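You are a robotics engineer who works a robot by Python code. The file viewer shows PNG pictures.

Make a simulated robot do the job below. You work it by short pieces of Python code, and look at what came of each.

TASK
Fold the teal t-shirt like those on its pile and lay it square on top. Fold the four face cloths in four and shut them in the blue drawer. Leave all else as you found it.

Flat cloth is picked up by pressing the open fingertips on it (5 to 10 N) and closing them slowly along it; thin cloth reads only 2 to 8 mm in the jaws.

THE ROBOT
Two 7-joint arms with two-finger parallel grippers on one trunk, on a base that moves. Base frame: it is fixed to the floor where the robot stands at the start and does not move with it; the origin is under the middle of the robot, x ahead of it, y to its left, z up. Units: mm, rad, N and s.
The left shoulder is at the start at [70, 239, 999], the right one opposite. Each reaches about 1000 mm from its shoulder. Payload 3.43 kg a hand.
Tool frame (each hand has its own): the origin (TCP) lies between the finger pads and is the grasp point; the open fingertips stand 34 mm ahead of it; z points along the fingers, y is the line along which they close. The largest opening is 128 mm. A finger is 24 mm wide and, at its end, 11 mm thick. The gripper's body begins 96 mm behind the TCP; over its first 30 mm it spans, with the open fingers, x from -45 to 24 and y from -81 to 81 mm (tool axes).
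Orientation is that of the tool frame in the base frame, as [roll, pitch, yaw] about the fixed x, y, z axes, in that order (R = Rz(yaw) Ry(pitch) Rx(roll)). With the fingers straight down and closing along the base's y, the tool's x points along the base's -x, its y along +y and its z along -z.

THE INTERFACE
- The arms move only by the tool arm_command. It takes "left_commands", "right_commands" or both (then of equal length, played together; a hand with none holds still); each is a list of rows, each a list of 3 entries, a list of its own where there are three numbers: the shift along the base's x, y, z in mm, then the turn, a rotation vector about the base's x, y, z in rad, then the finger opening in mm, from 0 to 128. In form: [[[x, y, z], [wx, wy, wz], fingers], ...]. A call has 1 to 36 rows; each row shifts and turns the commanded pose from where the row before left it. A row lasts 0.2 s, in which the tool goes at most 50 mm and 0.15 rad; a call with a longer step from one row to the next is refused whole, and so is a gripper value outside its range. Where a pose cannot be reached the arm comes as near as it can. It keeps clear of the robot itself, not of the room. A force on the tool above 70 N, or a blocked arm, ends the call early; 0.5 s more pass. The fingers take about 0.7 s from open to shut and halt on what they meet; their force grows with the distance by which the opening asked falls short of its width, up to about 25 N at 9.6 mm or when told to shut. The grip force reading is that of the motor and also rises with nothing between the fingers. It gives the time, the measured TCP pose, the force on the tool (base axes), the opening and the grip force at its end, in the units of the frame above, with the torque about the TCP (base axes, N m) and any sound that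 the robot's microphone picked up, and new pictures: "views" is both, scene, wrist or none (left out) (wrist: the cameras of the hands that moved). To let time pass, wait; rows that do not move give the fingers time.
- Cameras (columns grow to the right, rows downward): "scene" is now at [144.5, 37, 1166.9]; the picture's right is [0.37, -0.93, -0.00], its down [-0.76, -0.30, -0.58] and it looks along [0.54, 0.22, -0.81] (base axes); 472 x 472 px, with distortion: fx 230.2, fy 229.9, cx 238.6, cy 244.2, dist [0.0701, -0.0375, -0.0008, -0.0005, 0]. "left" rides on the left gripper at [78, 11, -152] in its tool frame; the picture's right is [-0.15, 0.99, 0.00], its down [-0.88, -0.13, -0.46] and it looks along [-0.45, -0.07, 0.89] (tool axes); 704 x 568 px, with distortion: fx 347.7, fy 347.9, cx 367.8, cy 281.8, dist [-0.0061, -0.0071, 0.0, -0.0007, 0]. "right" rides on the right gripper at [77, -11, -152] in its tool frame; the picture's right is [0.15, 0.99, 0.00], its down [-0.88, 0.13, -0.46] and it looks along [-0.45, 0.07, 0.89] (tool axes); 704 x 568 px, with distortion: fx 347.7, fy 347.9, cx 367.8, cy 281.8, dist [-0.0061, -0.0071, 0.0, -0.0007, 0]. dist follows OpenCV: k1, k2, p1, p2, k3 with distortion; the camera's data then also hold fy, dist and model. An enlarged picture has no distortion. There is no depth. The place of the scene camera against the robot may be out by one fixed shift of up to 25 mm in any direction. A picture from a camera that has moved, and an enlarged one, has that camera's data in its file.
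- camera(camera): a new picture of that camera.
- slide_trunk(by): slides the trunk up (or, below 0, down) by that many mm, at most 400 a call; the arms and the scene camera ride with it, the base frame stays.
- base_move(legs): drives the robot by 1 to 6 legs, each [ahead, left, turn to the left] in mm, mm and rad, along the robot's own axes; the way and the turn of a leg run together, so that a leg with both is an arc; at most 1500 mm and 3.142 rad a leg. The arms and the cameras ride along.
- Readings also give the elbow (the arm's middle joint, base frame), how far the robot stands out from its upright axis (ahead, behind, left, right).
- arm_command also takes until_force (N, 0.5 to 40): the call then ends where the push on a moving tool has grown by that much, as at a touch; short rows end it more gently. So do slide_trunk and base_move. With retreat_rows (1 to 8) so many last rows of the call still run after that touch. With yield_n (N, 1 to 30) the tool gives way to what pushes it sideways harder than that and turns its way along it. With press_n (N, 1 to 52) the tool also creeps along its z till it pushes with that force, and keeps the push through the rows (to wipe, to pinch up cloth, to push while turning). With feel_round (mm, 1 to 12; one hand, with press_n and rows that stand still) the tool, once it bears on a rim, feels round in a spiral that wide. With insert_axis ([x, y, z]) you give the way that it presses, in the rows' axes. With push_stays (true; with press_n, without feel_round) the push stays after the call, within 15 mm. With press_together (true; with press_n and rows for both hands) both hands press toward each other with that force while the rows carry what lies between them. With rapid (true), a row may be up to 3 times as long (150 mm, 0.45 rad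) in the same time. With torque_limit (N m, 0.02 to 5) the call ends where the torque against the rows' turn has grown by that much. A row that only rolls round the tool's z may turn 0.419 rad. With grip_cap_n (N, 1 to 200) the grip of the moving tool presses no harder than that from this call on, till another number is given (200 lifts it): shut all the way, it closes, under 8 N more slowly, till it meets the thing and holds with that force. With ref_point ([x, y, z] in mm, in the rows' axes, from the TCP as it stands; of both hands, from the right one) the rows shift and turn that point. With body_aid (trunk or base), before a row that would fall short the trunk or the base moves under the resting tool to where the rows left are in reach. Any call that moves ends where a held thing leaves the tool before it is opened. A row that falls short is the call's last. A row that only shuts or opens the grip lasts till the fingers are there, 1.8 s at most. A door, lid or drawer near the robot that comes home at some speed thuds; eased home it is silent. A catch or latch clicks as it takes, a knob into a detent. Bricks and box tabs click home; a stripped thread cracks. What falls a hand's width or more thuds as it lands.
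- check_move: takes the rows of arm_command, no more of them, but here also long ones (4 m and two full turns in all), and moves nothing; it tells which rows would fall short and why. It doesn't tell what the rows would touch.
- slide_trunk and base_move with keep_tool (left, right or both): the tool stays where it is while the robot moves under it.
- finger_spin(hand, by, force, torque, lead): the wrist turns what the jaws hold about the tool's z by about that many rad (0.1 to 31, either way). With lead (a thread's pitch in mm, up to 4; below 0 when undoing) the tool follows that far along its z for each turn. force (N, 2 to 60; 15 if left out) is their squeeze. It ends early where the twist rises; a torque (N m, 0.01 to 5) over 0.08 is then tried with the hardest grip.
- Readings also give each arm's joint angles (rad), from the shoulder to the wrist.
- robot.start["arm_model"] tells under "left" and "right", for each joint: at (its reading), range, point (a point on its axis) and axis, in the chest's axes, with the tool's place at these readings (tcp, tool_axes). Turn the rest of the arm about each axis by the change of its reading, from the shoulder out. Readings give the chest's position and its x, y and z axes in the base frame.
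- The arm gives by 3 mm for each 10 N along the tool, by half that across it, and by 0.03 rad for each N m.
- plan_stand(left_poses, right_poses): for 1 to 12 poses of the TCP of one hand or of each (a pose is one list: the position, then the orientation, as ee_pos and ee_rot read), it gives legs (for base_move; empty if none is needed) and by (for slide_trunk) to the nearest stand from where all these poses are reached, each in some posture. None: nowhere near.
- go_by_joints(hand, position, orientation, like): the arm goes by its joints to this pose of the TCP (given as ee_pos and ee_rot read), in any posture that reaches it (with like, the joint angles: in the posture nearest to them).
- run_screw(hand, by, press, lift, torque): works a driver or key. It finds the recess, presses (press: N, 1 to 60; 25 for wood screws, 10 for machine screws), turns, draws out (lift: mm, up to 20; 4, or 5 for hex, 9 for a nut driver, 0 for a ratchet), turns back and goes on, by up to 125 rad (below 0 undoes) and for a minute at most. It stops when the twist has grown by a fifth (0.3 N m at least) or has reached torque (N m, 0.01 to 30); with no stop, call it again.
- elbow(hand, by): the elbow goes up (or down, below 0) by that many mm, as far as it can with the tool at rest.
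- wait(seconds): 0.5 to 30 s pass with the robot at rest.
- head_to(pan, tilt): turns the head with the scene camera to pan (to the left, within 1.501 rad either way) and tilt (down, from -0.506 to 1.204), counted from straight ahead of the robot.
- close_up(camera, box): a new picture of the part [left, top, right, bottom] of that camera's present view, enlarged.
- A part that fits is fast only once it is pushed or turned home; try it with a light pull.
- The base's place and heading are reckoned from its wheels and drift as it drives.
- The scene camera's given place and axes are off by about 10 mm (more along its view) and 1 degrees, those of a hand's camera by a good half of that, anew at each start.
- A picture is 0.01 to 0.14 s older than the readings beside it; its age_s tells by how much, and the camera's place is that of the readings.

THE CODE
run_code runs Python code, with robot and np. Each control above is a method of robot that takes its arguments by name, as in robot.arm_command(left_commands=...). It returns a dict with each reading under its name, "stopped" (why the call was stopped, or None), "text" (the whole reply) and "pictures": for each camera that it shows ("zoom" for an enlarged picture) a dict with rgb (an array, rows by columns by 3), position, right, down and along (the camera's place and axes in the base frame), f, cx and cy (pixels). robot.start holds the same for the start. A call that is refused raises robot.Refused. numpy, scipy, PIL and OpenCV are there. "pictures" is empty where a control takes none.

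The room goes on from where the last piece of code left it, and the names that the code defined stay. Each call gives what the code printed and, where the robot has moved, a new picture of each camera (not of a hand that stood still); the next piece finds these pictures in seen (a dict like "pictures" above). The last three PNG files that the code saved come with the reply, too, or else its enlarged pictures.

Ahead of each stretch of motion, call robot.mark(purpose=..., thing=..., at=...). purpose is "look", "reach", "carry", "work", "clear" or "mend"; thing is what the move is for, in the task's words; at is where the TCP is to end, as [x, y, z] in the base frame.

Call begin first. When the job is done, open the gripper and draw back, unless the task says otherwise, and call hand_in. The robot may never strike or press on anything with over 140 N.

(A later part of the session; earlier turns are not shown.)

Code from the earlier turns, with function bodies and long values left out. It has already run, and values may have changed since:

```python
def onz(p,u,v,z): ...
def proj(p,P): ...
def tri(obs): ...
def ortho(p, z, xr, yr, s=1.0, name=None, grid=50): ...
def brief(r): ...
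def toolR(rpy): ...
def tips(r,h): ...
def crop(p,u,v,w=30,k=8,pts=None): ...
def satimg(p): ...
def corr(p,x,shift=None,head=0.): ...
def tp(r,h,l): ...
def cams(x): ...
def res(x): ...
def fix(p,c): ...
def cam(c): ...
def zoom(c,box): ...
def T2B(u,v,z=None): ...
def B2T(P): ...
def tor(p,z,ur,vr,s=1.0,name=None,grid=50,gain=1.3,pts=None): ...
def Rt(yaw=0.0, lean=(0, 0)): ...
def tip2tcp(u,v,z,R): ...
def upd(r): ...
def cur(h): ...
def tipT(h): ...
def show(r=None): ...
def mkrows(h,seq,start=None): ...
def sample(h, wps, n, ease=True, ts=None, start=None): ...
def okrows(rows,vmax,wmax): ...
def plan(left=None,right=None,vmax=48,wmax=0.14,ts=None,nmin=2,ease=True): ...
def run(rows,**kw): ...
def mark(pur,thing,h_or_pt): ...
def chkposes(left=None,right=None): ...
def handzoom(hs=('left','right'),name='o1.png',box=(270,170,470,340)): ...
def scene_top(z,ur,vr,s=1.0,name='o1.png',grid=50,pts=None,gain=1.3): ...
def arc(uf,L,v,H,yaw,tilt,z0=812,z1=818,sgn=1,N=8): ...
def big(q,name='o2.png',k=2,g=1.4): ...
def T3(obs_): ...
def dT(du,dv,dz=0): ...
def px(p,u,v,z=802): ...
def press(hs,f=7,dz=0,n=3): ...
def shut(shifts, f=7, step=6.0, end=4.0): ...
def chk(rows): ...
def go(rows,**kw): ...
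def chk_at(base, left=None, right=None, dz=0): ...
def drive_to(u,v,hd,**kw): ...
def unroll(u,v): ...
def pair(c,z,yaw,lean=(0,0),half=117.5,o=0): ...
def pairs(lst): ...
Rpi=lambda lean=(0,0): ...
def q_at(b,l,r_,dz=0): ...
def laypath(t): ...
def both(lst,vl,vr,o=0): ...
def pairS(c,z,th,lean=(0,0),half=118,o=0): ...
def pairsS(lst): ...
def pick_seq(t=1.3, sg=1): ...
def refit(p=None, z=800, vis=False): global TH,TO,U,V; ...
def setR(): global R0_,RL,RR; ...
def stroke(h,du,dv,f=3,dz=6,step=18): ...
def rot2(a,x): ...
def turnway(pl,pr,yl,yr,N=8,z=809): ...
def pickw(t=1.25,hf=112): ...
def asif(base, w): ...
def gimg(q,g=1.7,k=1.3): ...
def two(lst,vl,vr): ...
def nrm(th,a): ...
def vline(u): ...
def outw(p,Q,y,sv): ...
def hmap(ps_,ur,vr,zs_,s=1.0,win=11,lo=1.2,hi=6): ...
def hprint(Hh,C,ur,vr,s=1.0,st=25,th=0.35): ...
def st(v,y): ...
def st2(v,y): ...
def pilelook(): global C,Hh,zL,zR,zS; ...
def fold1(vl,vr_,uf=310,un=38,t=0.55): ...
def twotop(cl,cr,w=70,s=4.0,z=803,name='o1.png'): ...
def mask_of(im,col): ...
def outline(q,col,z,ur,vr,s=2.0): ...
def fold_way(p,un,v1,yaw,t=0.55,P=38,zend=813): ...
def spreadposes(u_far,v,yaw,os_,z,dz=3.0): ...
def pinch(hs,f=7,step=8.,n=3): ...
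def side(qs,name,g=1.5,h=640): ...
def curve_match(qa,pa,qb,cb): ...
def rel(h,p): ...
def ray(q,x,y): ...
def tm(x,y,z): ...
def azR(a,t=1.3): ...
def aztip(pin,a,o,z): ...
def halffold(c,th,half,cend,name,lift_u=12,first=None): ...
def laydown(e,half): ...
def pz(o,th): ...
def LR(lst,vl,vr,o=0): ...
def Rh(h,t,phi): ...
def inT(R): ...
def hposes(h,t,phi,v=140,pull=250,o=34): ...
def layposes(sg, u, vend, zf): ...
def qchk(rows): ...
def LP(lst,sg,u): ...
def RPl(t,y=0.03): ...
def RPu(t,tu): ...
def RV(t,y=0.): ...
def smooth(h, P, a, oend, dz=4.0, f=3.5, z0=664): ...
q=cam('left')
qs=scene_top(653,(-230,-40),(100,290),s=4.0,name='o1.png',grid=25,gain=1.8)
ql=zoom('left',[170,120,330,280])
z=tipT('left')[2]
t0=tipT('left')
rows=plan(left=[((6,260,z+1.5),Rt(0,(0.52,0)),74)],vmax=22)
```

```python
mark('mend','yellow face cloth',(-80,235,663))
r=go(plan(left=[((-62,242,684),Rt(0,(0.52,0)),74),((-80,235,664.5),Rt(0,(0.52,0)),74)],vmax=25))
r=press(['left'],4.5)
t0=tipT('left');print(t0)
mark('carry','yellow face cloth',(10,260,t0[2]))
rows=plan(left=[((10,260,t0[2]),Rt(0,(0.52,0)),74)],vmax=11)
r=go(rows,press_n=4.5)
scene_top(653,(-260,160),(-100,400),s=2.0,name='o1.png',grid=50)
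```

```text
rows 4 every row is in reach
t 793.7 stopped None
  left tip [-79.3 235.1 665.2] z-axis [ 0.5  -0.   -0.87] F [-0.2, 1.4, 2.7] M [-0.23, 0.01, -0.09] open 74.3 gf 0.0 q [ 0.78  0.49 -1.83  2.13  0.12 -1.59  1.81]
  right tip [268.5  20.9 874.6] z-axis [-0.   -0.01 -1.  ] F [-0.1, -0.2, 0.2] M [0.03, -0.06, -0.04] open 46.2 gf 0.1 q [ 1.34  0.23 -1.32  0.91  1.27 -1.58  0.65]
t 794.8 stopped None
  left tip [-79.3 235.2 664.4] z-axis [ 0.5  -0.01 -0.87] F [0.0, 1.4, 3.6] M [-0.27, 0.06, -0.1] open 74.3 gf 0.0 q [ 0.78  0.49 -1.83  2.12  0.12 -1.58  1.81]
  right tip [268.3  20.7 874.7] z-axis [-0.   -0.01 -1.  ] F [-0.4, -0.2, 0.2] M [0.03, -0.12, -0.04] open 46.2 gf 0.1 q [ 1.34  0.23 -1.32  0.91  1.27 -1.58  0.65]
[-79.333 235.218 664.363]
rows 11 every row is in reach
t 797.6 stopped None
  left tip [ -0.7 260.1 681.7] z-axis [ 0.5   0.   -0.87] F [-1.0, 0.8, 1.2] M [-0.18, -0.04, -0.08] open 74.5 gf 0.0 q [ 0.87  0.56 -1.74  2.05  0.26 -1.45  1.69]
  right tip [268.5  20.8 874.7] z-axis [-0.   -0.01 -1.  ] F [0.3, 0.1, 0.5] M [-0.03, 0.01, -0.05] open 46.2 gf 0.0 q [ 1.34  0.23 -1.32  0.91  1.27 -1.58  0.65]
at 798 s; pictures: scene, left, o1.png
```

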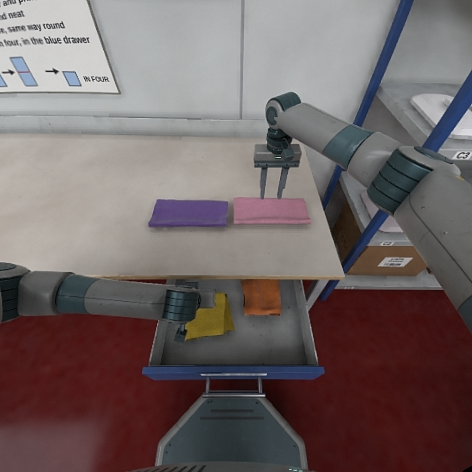

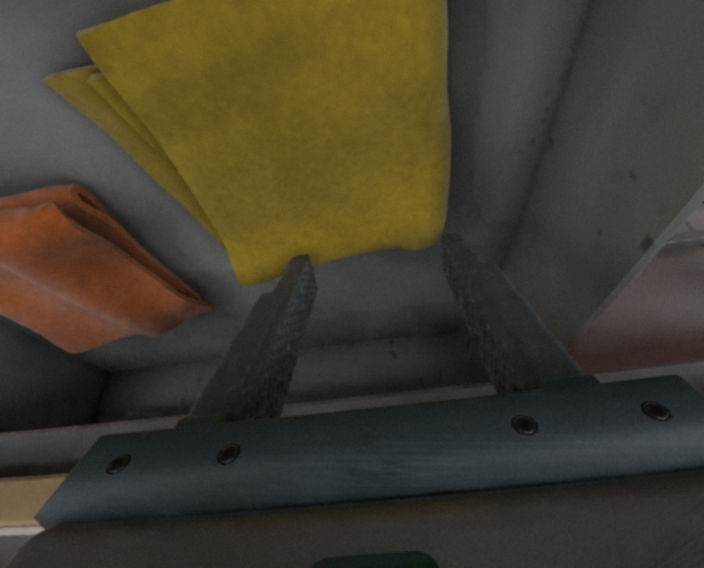

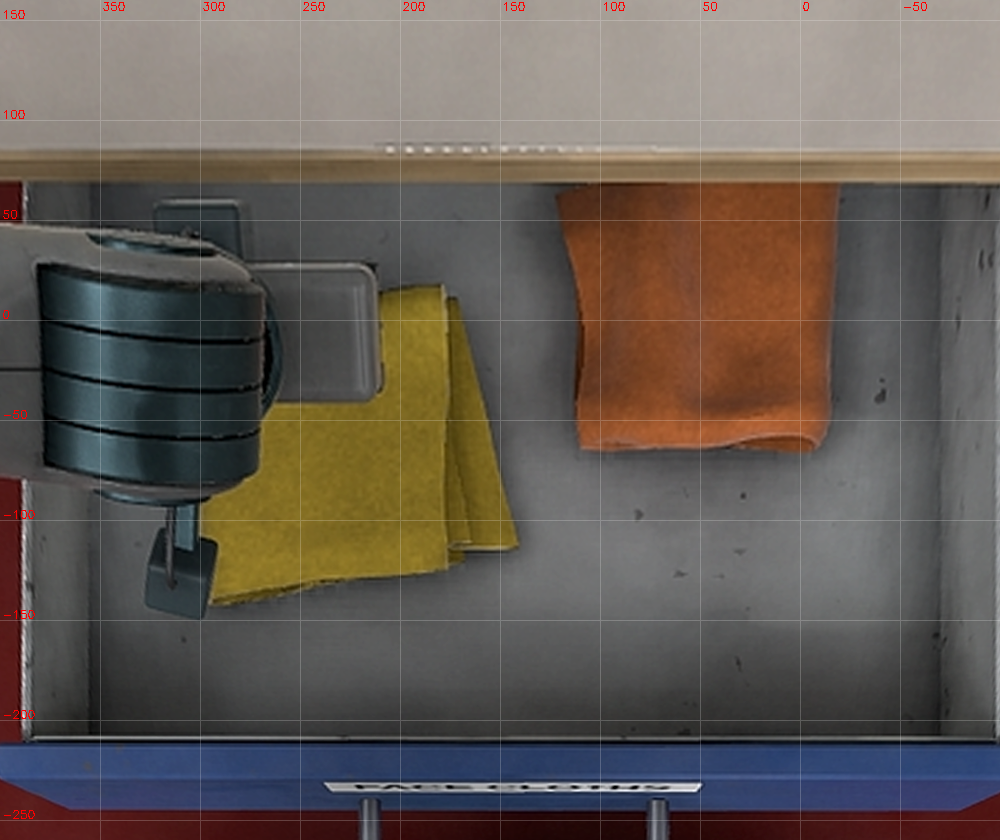

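```python
mark('mend','yellow face cloth',(-54,241,663))
r=go(plan(left=[((-42,246,679),Rt(0,(0.52,0)),74),((-54,241,664),Rt(0,(0.52,0)),74)],vmax=22))
r=press(['left'],5)
t0=tipT('left');print(t0)
mark('carry','yellow face cloth',(12,260,t0[2]))
rows=plan(left=[((12,260,t0[2]),Rt(0,(0.52,0)),74)],vmax=14)
r=go(rows)
scene_top(653,(-260,160),(-100,400),s=2.0,name='o1.png',grid=50)
```

```text
rows 4 every row is in reach
t 799.0 stopped None
  left tip [-53.3 241.2 665. ] z-axis [ 0.5   0.   -0.87] F [-0.7, 1.4, 2.6] M [-0.23, -0.09, -0.09] open 74.3 gf 0.0 q [ 0.79  0.51 -1.79  2.09  0.15 -1.54  1.76]
  right tip [268.5  20.8 874.8] z-axis [-0.   -0.01 -1.  ] F [-0.1, 0.0, 0.4] M [0.0, -0.05, -0.04] open 46.2 gf 0.0 q [ 1.34  0.23 -1.32  0.91  1.27 -1.58  0.65]
t 799.9 stopped None
  left tip [-53.3 241.2 664.2] z-axis [ 0.5   0.   -0.87] F [-1.1, 0.8, 3.0] M [-0.18, -0.05, -0.07] open 74.3 gf 0.1 q [ 0.79  0.51 -1.79  2.08  0.16 -1.54  1.76]
  right tip [268.4  20.8 874.7] z-axis [-0.   -0.01 -1.  ] F [-0.2, 0.1, 0.5] M [-0.03, -0.08, -0.04] open 46.2 gf 0.0 q [ 1.34  0.23 -1.32  0.91  1.27 -1.58  0.65]
[-53.251 241.223 664.228]
rows 6 every row is in reach
t 801.7 stopped None
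  left tip [ 12.5 259.7 663.5] z-axis [ 0.5   0.   -0.87] F [-1.8, 0.6, 4.1] M [-0.26, 0.0, -0.11] open 74.3 gf 0.0 q [ 0.86  0.55 -1.74  1.97  0.25 -1.39  1.68]
  right tip [268.4  20.9 874.8] z-axis [-0.   -0.01 -1.  ] F [-0.5, 0.0, 0.1] M [-0.02, -0.13, -0.04] open 46.2 gf 0.0 q [ 1.34  0.23 -1.32  0.91  1.27 -1.58  0.65]
at 802 s; pictures: scene, left, o1.png
```

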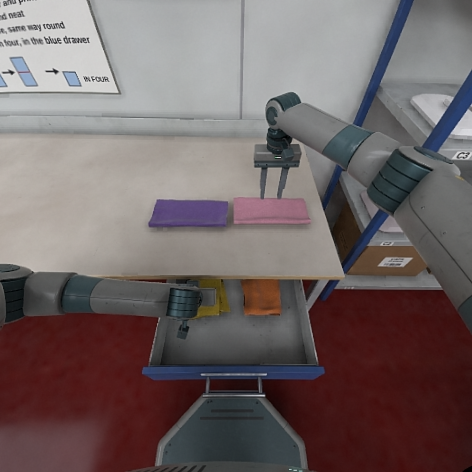

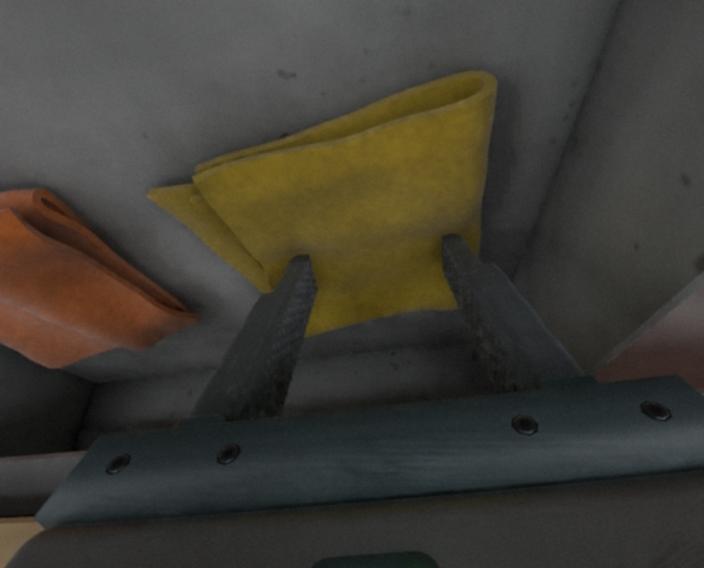

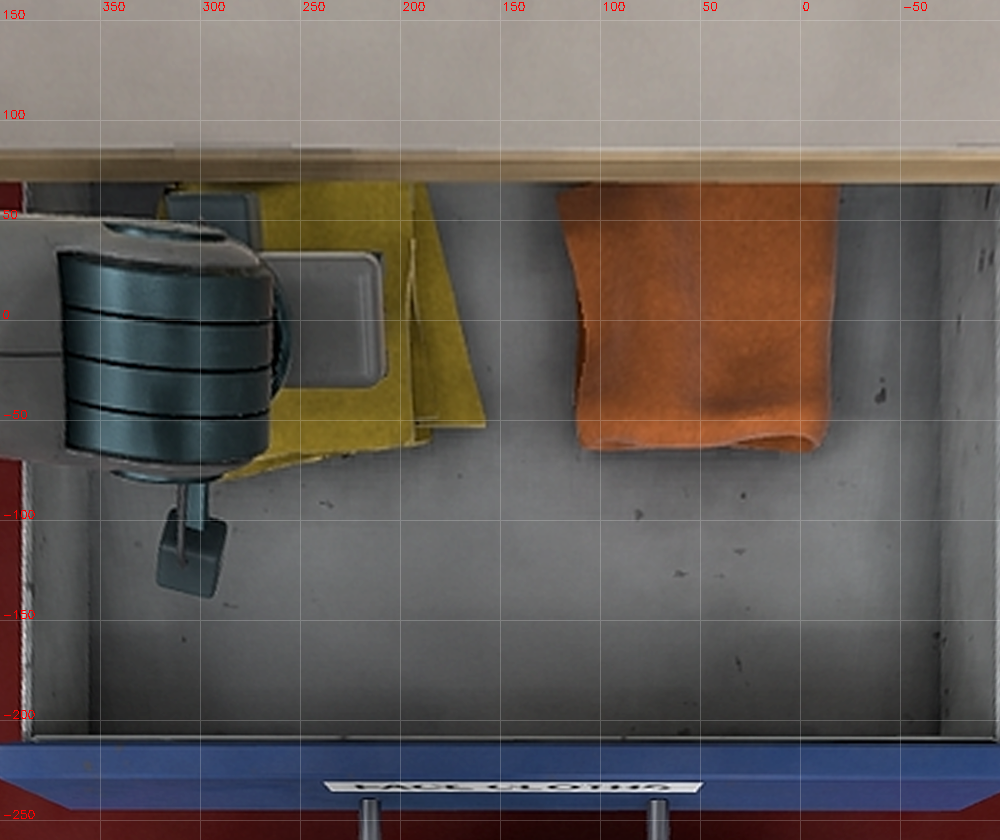

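```python
q=scene_top(806,(150,380),(-160,470),s=1.8,name='o1.png',grid=50)
for col in('pink','purple'):
    try: outline(q,col,806,(150,380),(-160,160) if col=='pink' else (160,470))
    except Exception as e: print(col,e)
qr=cam('right'); tor(qr,806,(150,380),(-160,200),2.5,'o2.png',25,1.3)
```

```text
pink {'FL': (340, 146), 'FR': (336, -118), 'NL': (206, 146), 'NR': (208, -120)} area 359 rect [274.  12.] [141. 274.] 0.5
purple {'FL': (324, 436), 'FR': (316, 172), 'NL': (188, 434), 'NR': (192, 174)} area 349 rect [255. 305.] [272. 138.] 89.7
at 802 s; pictures: o1.png, o2.png
```

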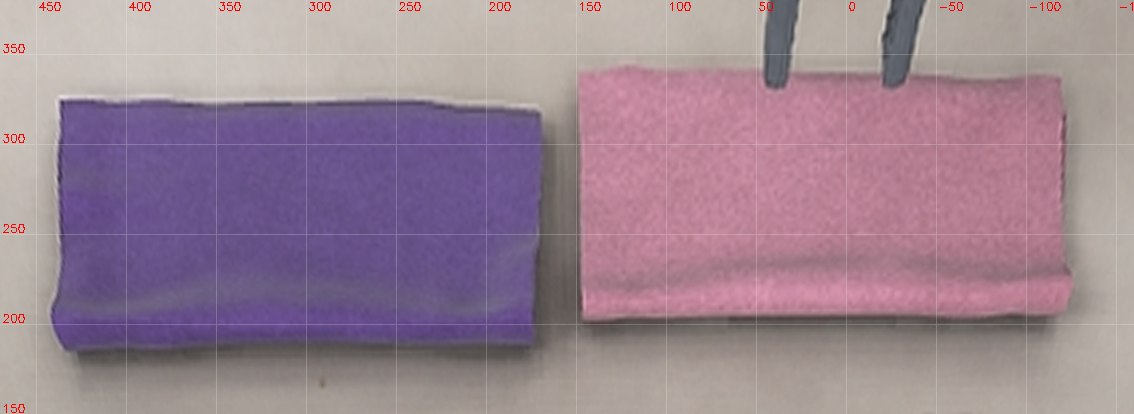

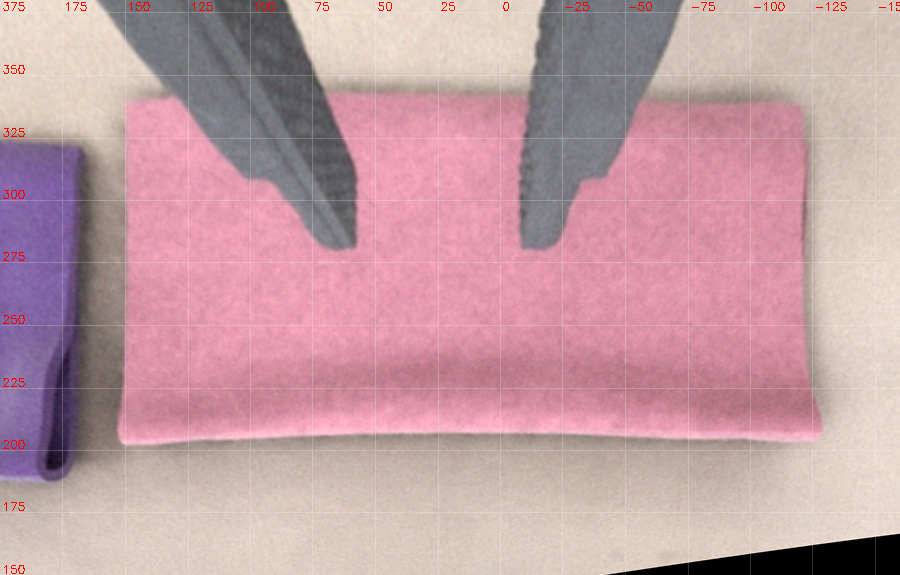

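```python
mark('clear','yellow face cloth',(-55,265,790))
rows=plan(left=[((-8,260,698),Rt(0,(0.52,0)),70),((-48,262,770),Rt(0,(0.42,0)),60),((-45,270,835),Rt(0,(0.25,0)),50),((60,285,875),Rt(0,(0.08,0)),46),((255,298.5,865),Rt(0),46)],vmax=45)
r=go(rows)
mark('reach','pink face cloth',(272,20.5,807))
r=go(plan(right=[((272,20.5,811),Rt(0),46)],vmax=30))
r=pinch(['right'],8)
q=cam('right');big(q,'o2.png',1.3)
scene_top(653,(-260,160),(-100,400),s=2.0,name='o1.png',grid=50)
```

```text
rows 17 every row is in reach
t 805.6 stopped None
  left tip [255.5 298.  864.4] z-axis [-0.01 -0.01 -1.  ] F [-1.2, 0.1, 1.0] M [-0.04, -0.22, -0.01] open 46.4 gf 0.0 q [ 1.33  0.31 -1.36  1.01  1.31 -1.56  0.68]
  right tip [268.6  20.8 874.7] z-axis [-0.   -0.01 -1.  ] F [-0.1, 0.3, 0.3] M [-0.05, -0.06, -0.03] open 46.2 gf 0.1 q [ 1.34  0.23 -1.32  0.92  1.27 -1.58  0.65]
rows 3 every row is in reach
t 807.2 stopped None
  left tip [255.5 298.2 864. ] z-axis [-0.01 -0.01 -1.  ] F [-1.0, 0.1, 0.6] M [-0.05, -0.18, -0.02] open 46.4 gf 0.1 q [ 1.33  0.31 -1.36  1.02  1.31 -1.56  0.68]
  right tip [271.9  20.3 811.2] z-axis [-0.  0. -1.] F [-0.1, -0.1, 0.6] M [0.0, -0.06, -0.01] open 46.2 gf 0.0 q [ 1.26  0.19 -1.32  0.8   1.23 -1.49  0.58]
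t 808.2 stopped None
  left tip [255.1 298.2 864.3] z-axis [-0.01 -0.01 -1.  ] F [-0.7, 0.2, 0.5] M [-0.07, -0.12, -0.03] open 46.4 gf 0.1 q [ 1.33  0.31 -1.36  1.02  1.31 -1.56  0.68]
  right tip [271.9  20.3 807.5] z-axis [-0.  0. -1.] F [0.6, 0.2, 6.1] M [-0.12, -0.02, -0.03] open 46.2 gf 0.1 q [ 1.26  0.19 -1.32  0.79  1.22 -1.48  0.58]
t 811.1 stopped None
  left tip [255.2 298.7 864.3] z-axis [-0.01 -0.01 -1.  ] F [-0.9, 0.3, 0.6] M [-0.08, -0.15, -0.02] open 46.4 gf 0.0 q [ 1.33  0.31 -1.36  1.02  1.31 -1.56  0.68]
  right tip [271.8  21.4 807.1] z-axis [ 0.    0.01 -1.  ] F [-0.4, 1.1, 7.5] M [-0.01, -0.06, -0.01] open 10.5 gf 24.2 q [ 1.26  0.19 -1.32  0.79  1.22 -1.48  0.58]
at 811 s; pictures: scene, right, left, o2.png, o1.png
```

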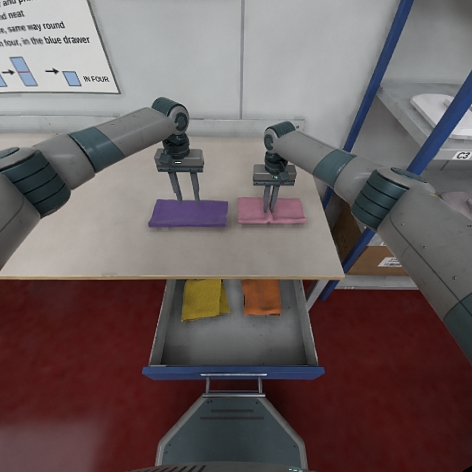

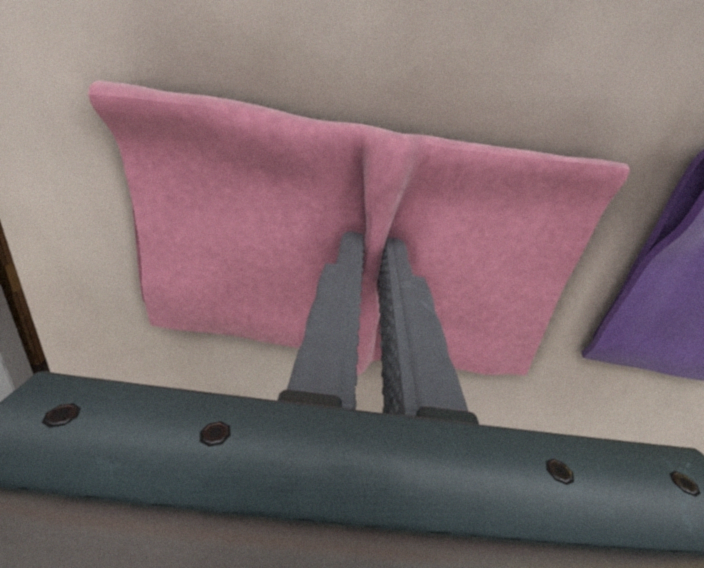

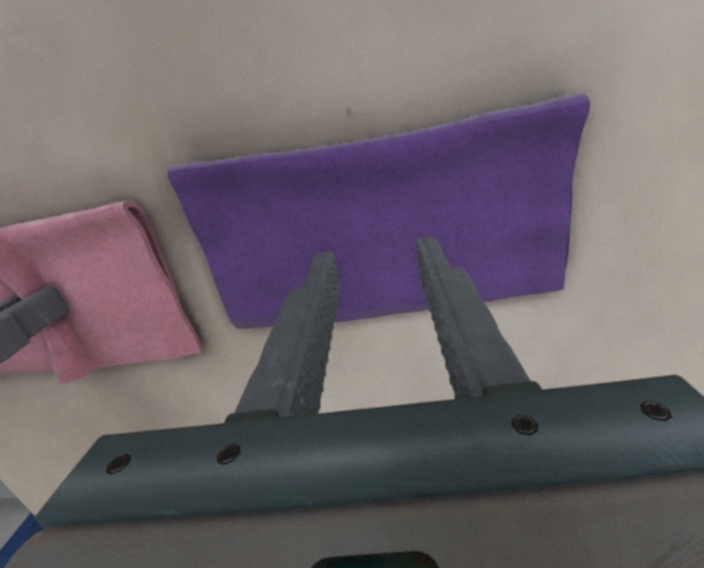

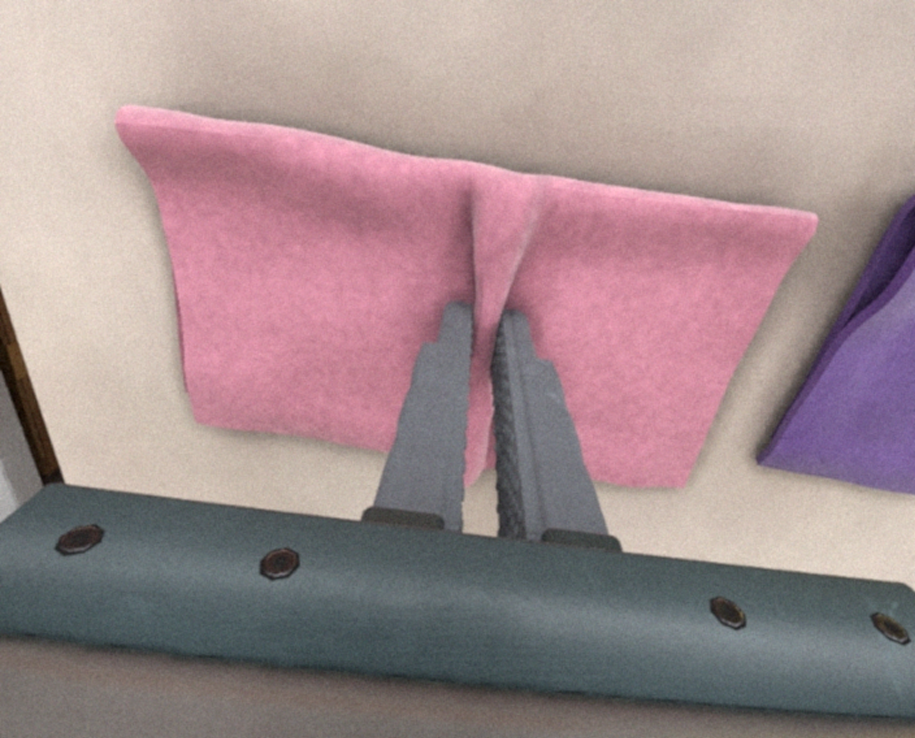

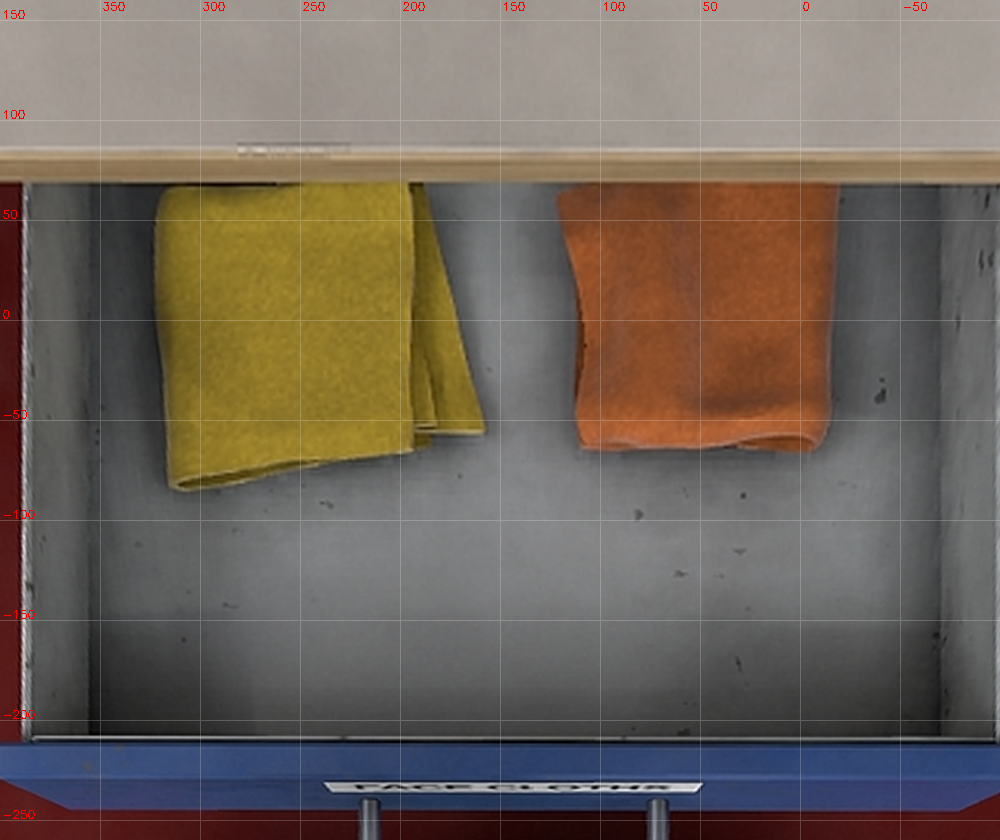

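```python
q=scene_top(805,(170,370),(-140,170),s=3.0,name='o1.png',grid=25)
outline(q,'pink',805,(150,380),(-160,160))
qr=cam('right'); tor(qr,805,(170,370),(-140,170),3,'o2.png',25,1.3)
lst=[(155,803,.35),(147,795,.7),(135,778,.7),(107,762,.7),(77,748,.68),(51,722,.64),(26,695,.54),(11,675,.44),(5,665,.38)]
wp=[((272,21,880),Rt(0),0),((235,25,950),Rt(0),0),((60,70,958),Rt(0),0),((-60,120,950),Rt(0),0),((-120,150,905),Rt(0),0),((-142,160,830),Rt(0,(0,0.1)),0)]
rows=plan(right=wp+LP(lst,1,-147),vmax=45)
print(chk(rows)); 
try: print(qchk(rows))
except Exception as e: print(e)
```

```text
pink {'FL': (340, 133), 'FR': (338, -102), 'NL': (206, 132), 'NR': (213, -106)} area 283 rect [275.  12.] [139. 244.] 0.2
rows 30 every row is in reach
True
(True, 'rows 30 every row is in reach\n')
at 811 s; pictures: scene, o1.png, o2.png
```

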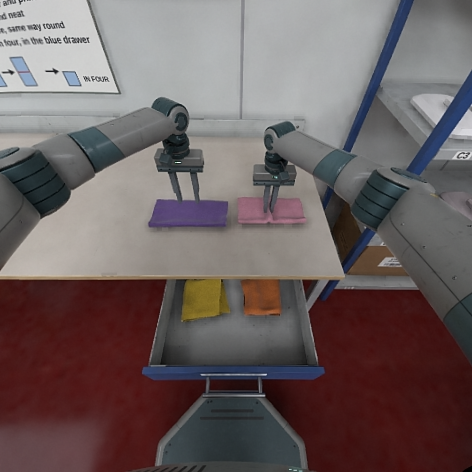

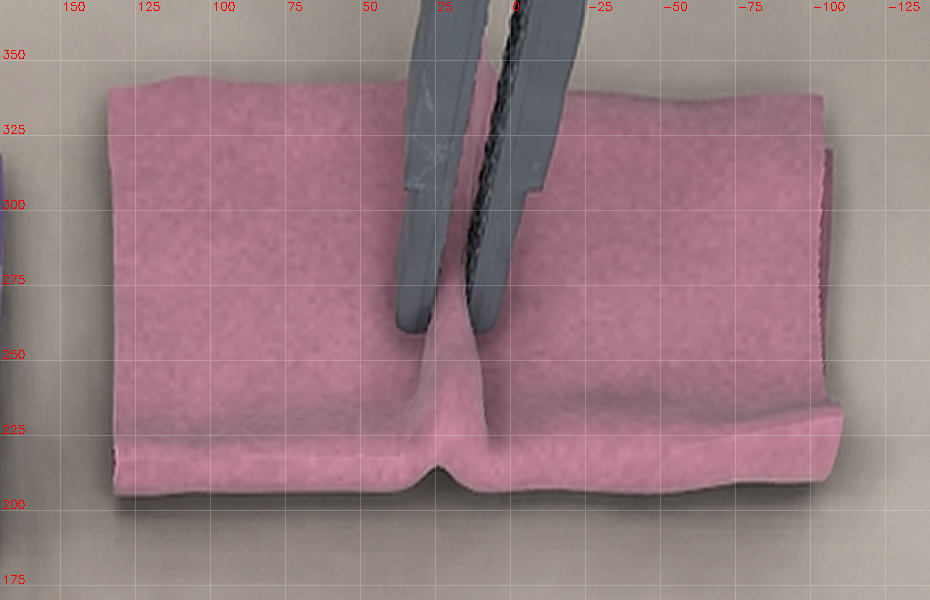

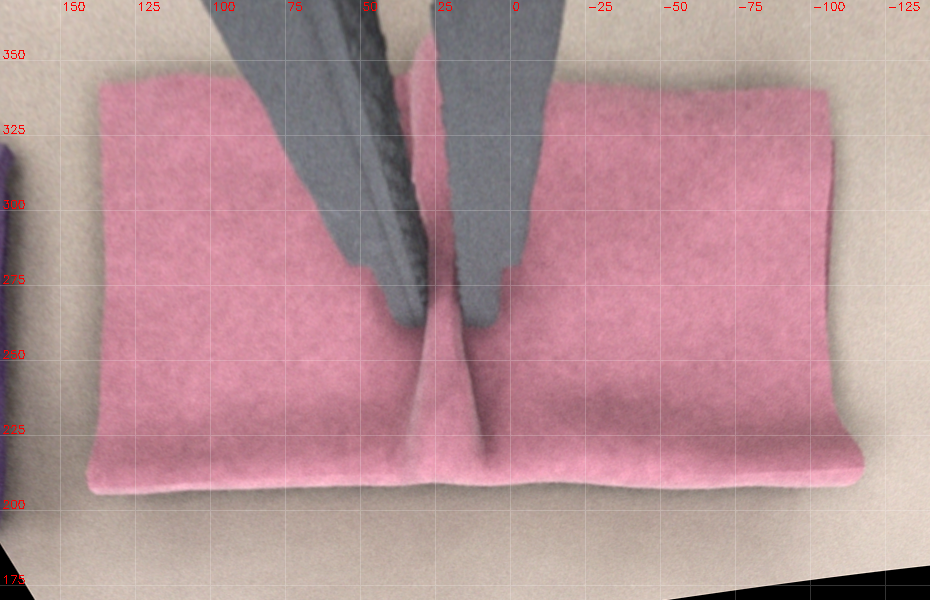

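```python
mark('carry','pink face cloth',(-147,5,665))
wp=[((272,21,880),Rt(0),0),((240,24,948),Rt(0),0),((60,70,958),Rt(0),0),((-55,118,950),Rt(0),0),((-118,150,905),Rt(0),0),((-143,160,818),Rt(0,(0,0.1)),0)]
r=go(plan(right=wp,vmax=40))
q=cam('right');big(q,'o2.png',1.3)
qs=scene_top(653,(-260,160),(-100,400),s=2.0,name='o1.png',grid=50)
```

```text
rows 22 every row is in reach
t 816.5 stopped None
  left tip [255.3 298.5 864. ] z-axis [-0.01 -0.01 -1.  ] F [-0.4, 0.3, 0.7] M [-0.07, -0.07, -0.03] open 46.4 gf 0.1 q [ 1.33  0.31 -1.36  1.01  1.31 -1.56  0.68]
  right tip [-144.6  158.2  815.1] z-axis [-0.    0.09 -1.  ] F [-0.2, 0.7, 0.6] M [-0.15, -0.05, 0.0] open 10.3 gf 23.8 q [ 1.14  0.32 -1.65  2.25  1.08 -1.58  1.92]
at 817 s; pictures: scene, right, o2.png, o1.png
```

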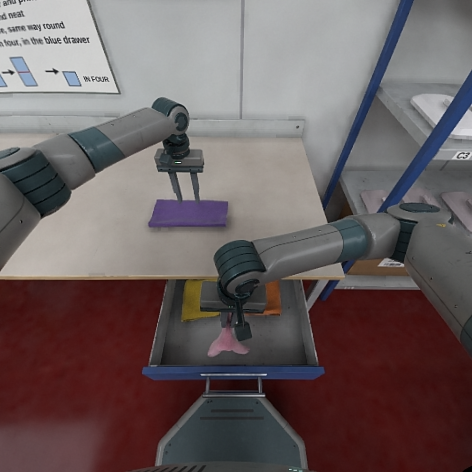

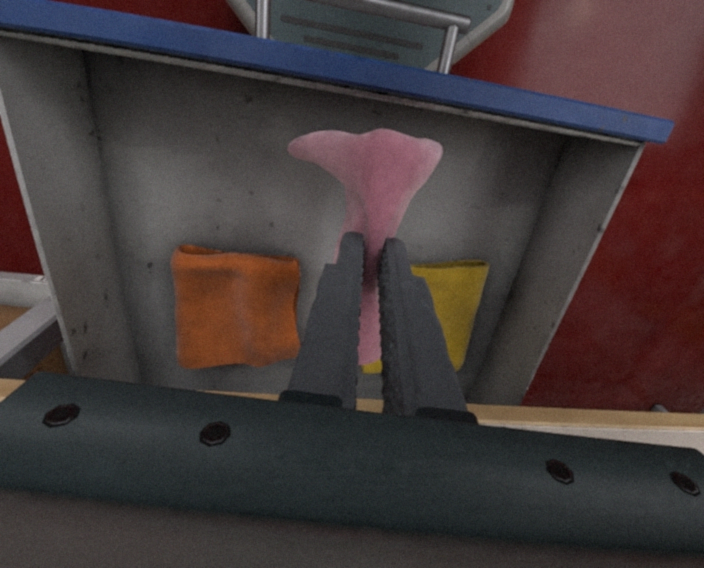

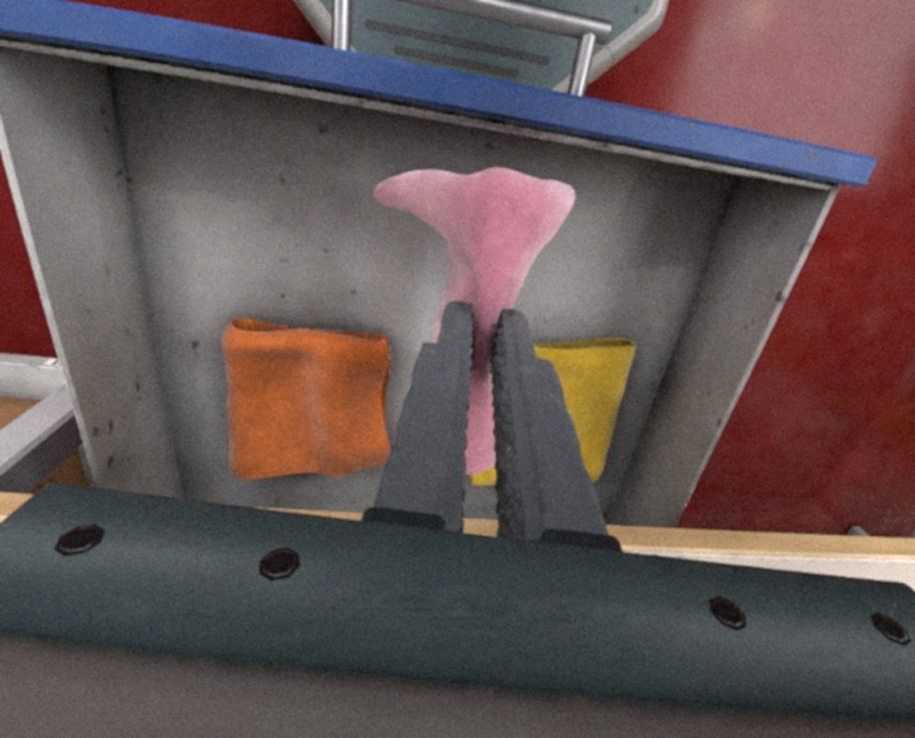

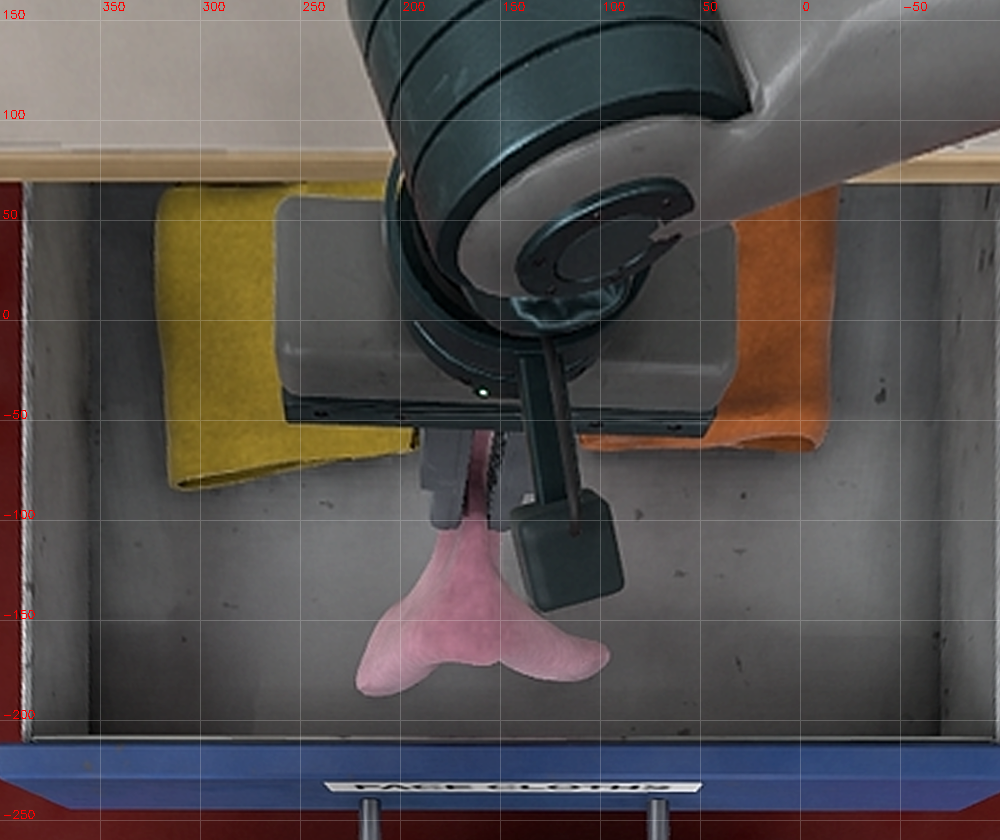

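```python
lst=[(155,803,.35),(147,795,.7),(135,780,.7)]
r=go(plan(right=LP(lst,1,-147),vmax=30,wmax=0.13))
qr=cam('right');
qs=scene_top(653,(-260,60),(-100,330),s=2.2,name='o1.png',grid=50)
ql=zoom('right',[180,60,560,400]); big(ql,'o2.png',1.3)
```

```text
rows 7 every row is in reach
t 818.9 stopped None
  left tip [255.4 297.8 864.3] z-axis [-0.01 -0.   -1.  ] F [-0.7, 0.2, 0.4] M [-0.05, -0.11, -0.01] open 46.4 gf 0.1 q [ 1.33  0.3  -1.36  1.01  1.31 -1.56  0.68]
  right tip [-146.6  134.7  780.4] z-axis [ 0.01  0.65 -0.76] F [-0.2, 2.4, 1.1] M [-0.54, -0.1, 0.05] open 9.9 gf 22.6 q [ 0.87  0.79 -1.62  2.28  0.87 -0.79  1.52]
at 820 s; pictures: scene, right, o1.png, o2.png
```

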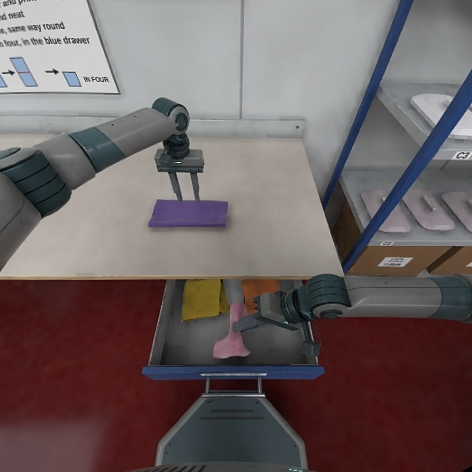

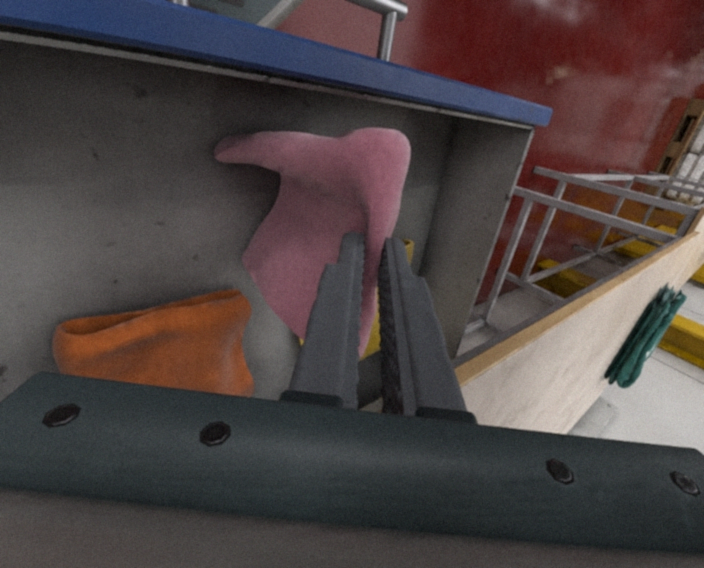

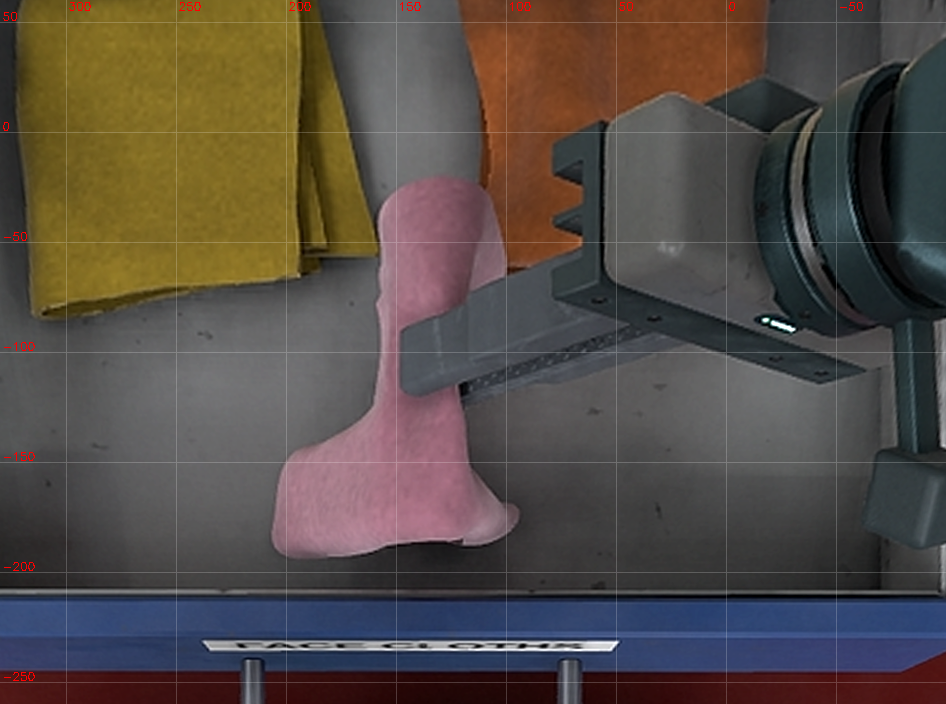

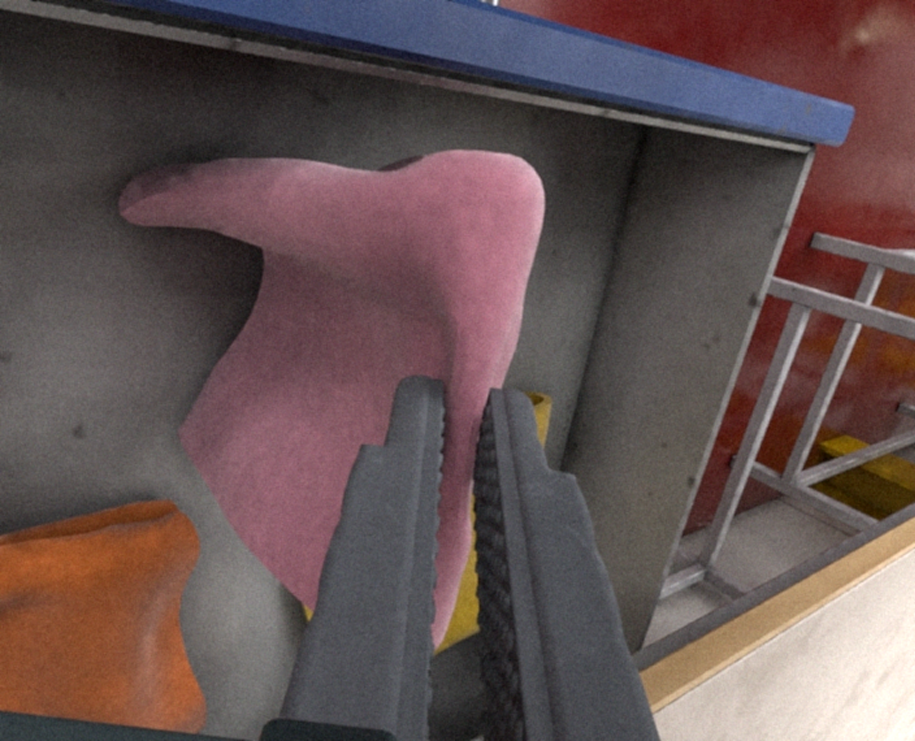

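```python
def tri(p1,x1,p2,x2):
    out=[]
    best=None
    for z in np.arange(640,800,1.0):
        a=B2T(onz(p1,x1[0],x1[1],z))[:2] if len(x1)==2 else None
        b=B2T(onz(p2,x2[0],x2[1],z))[:2]
        d=np.linalg.norm(a-b)
        if best is None or d<best[0]: best=(round(d,1),z,a.round(0),b.round(0))
    return best
def spx(u,v,z=653,q=None): return proj(q if q is not None else qs,[T2B(u,v,z)])[0]
print('tube end',tri(qs,spx(-175,94),qr,(215,153)))
print('far corner',tri(qs,spx(-62,100),qr,(243,262)))
ql=cam('left'); big(ql,'o2.png',1.3)
big(qs,'o1.png',1.5)
```

```text
tube end (np.float64(2.6), np.float64(657.0), array([-176.,   94.]), array([-173.,   94.]))
far corner (np.float64(28.5), np.float64(664.0), array([-66., 101.]), array([-93., 110.]))
at 820 s; pictures: o2.png, o1.png
```

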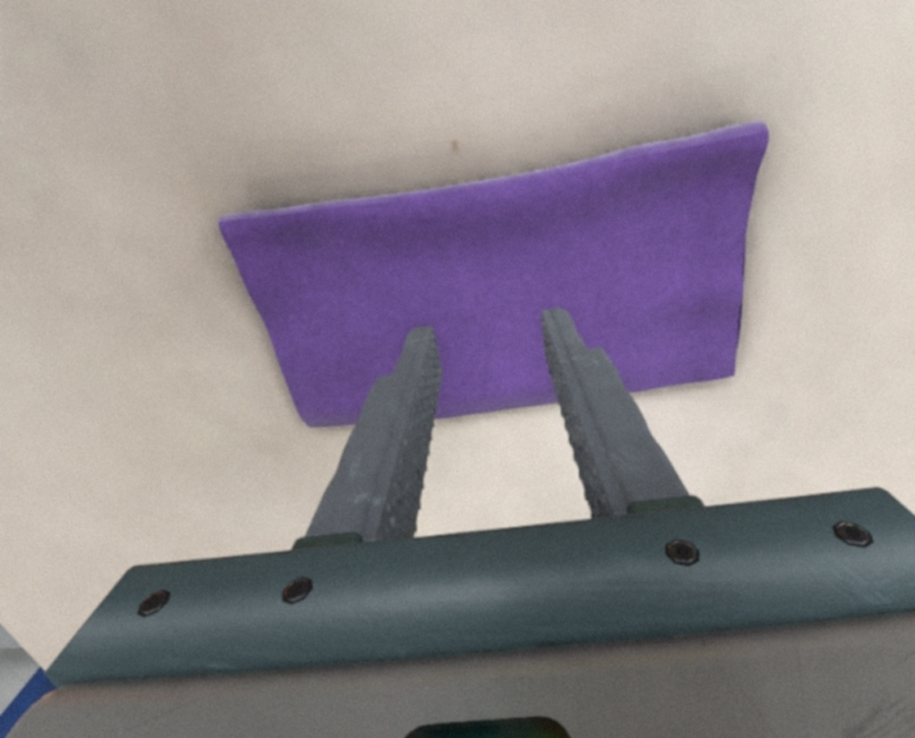

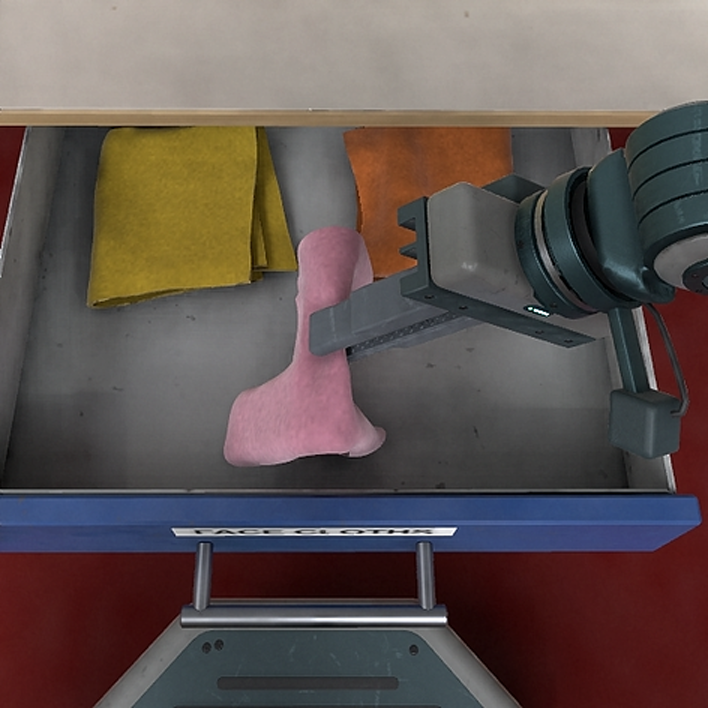

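```python
lst=[(128,771,.74),(105,764,.76),(78,755,.74)]
r=go(plan(right=LP(lst,1,-147),vmax=22,wmax=0.13))
qr=cam('right');
qs=scene_top(653,(-260,60),(-100,330),s=2.2,name='o1.png',grid=50)
ql=zoom('right',[180,60,560,400]); big(ql,'o2.png',1.3)
```

```text
rows 4 every row is in reach
t 822.4 stopped None
  left tip [255.3 297.6 864.2] z-axis [-0.01 -0.   -1.  ] F [-0.4, 0.4, 0.6] M [-0.07, -0.07, -0.01] open 46.4 gf 0.1 q [ 1.33  0.3  -1.36  1.01  1.31 -1.56  0.68]
  right tip [-146.7   78.6  754.1] z-axis [-0.01  0.67 -0.74] F [0.1, 2.8, 1.3] M [-0.59, -0.08, 0.11] open 9.9 gf 22.4 q [ 0.87  0.94 -1.69  2.21  1.02 -0.59  1.26]
at 822 s; pictures: scene, right, o1.png, o2.png
```

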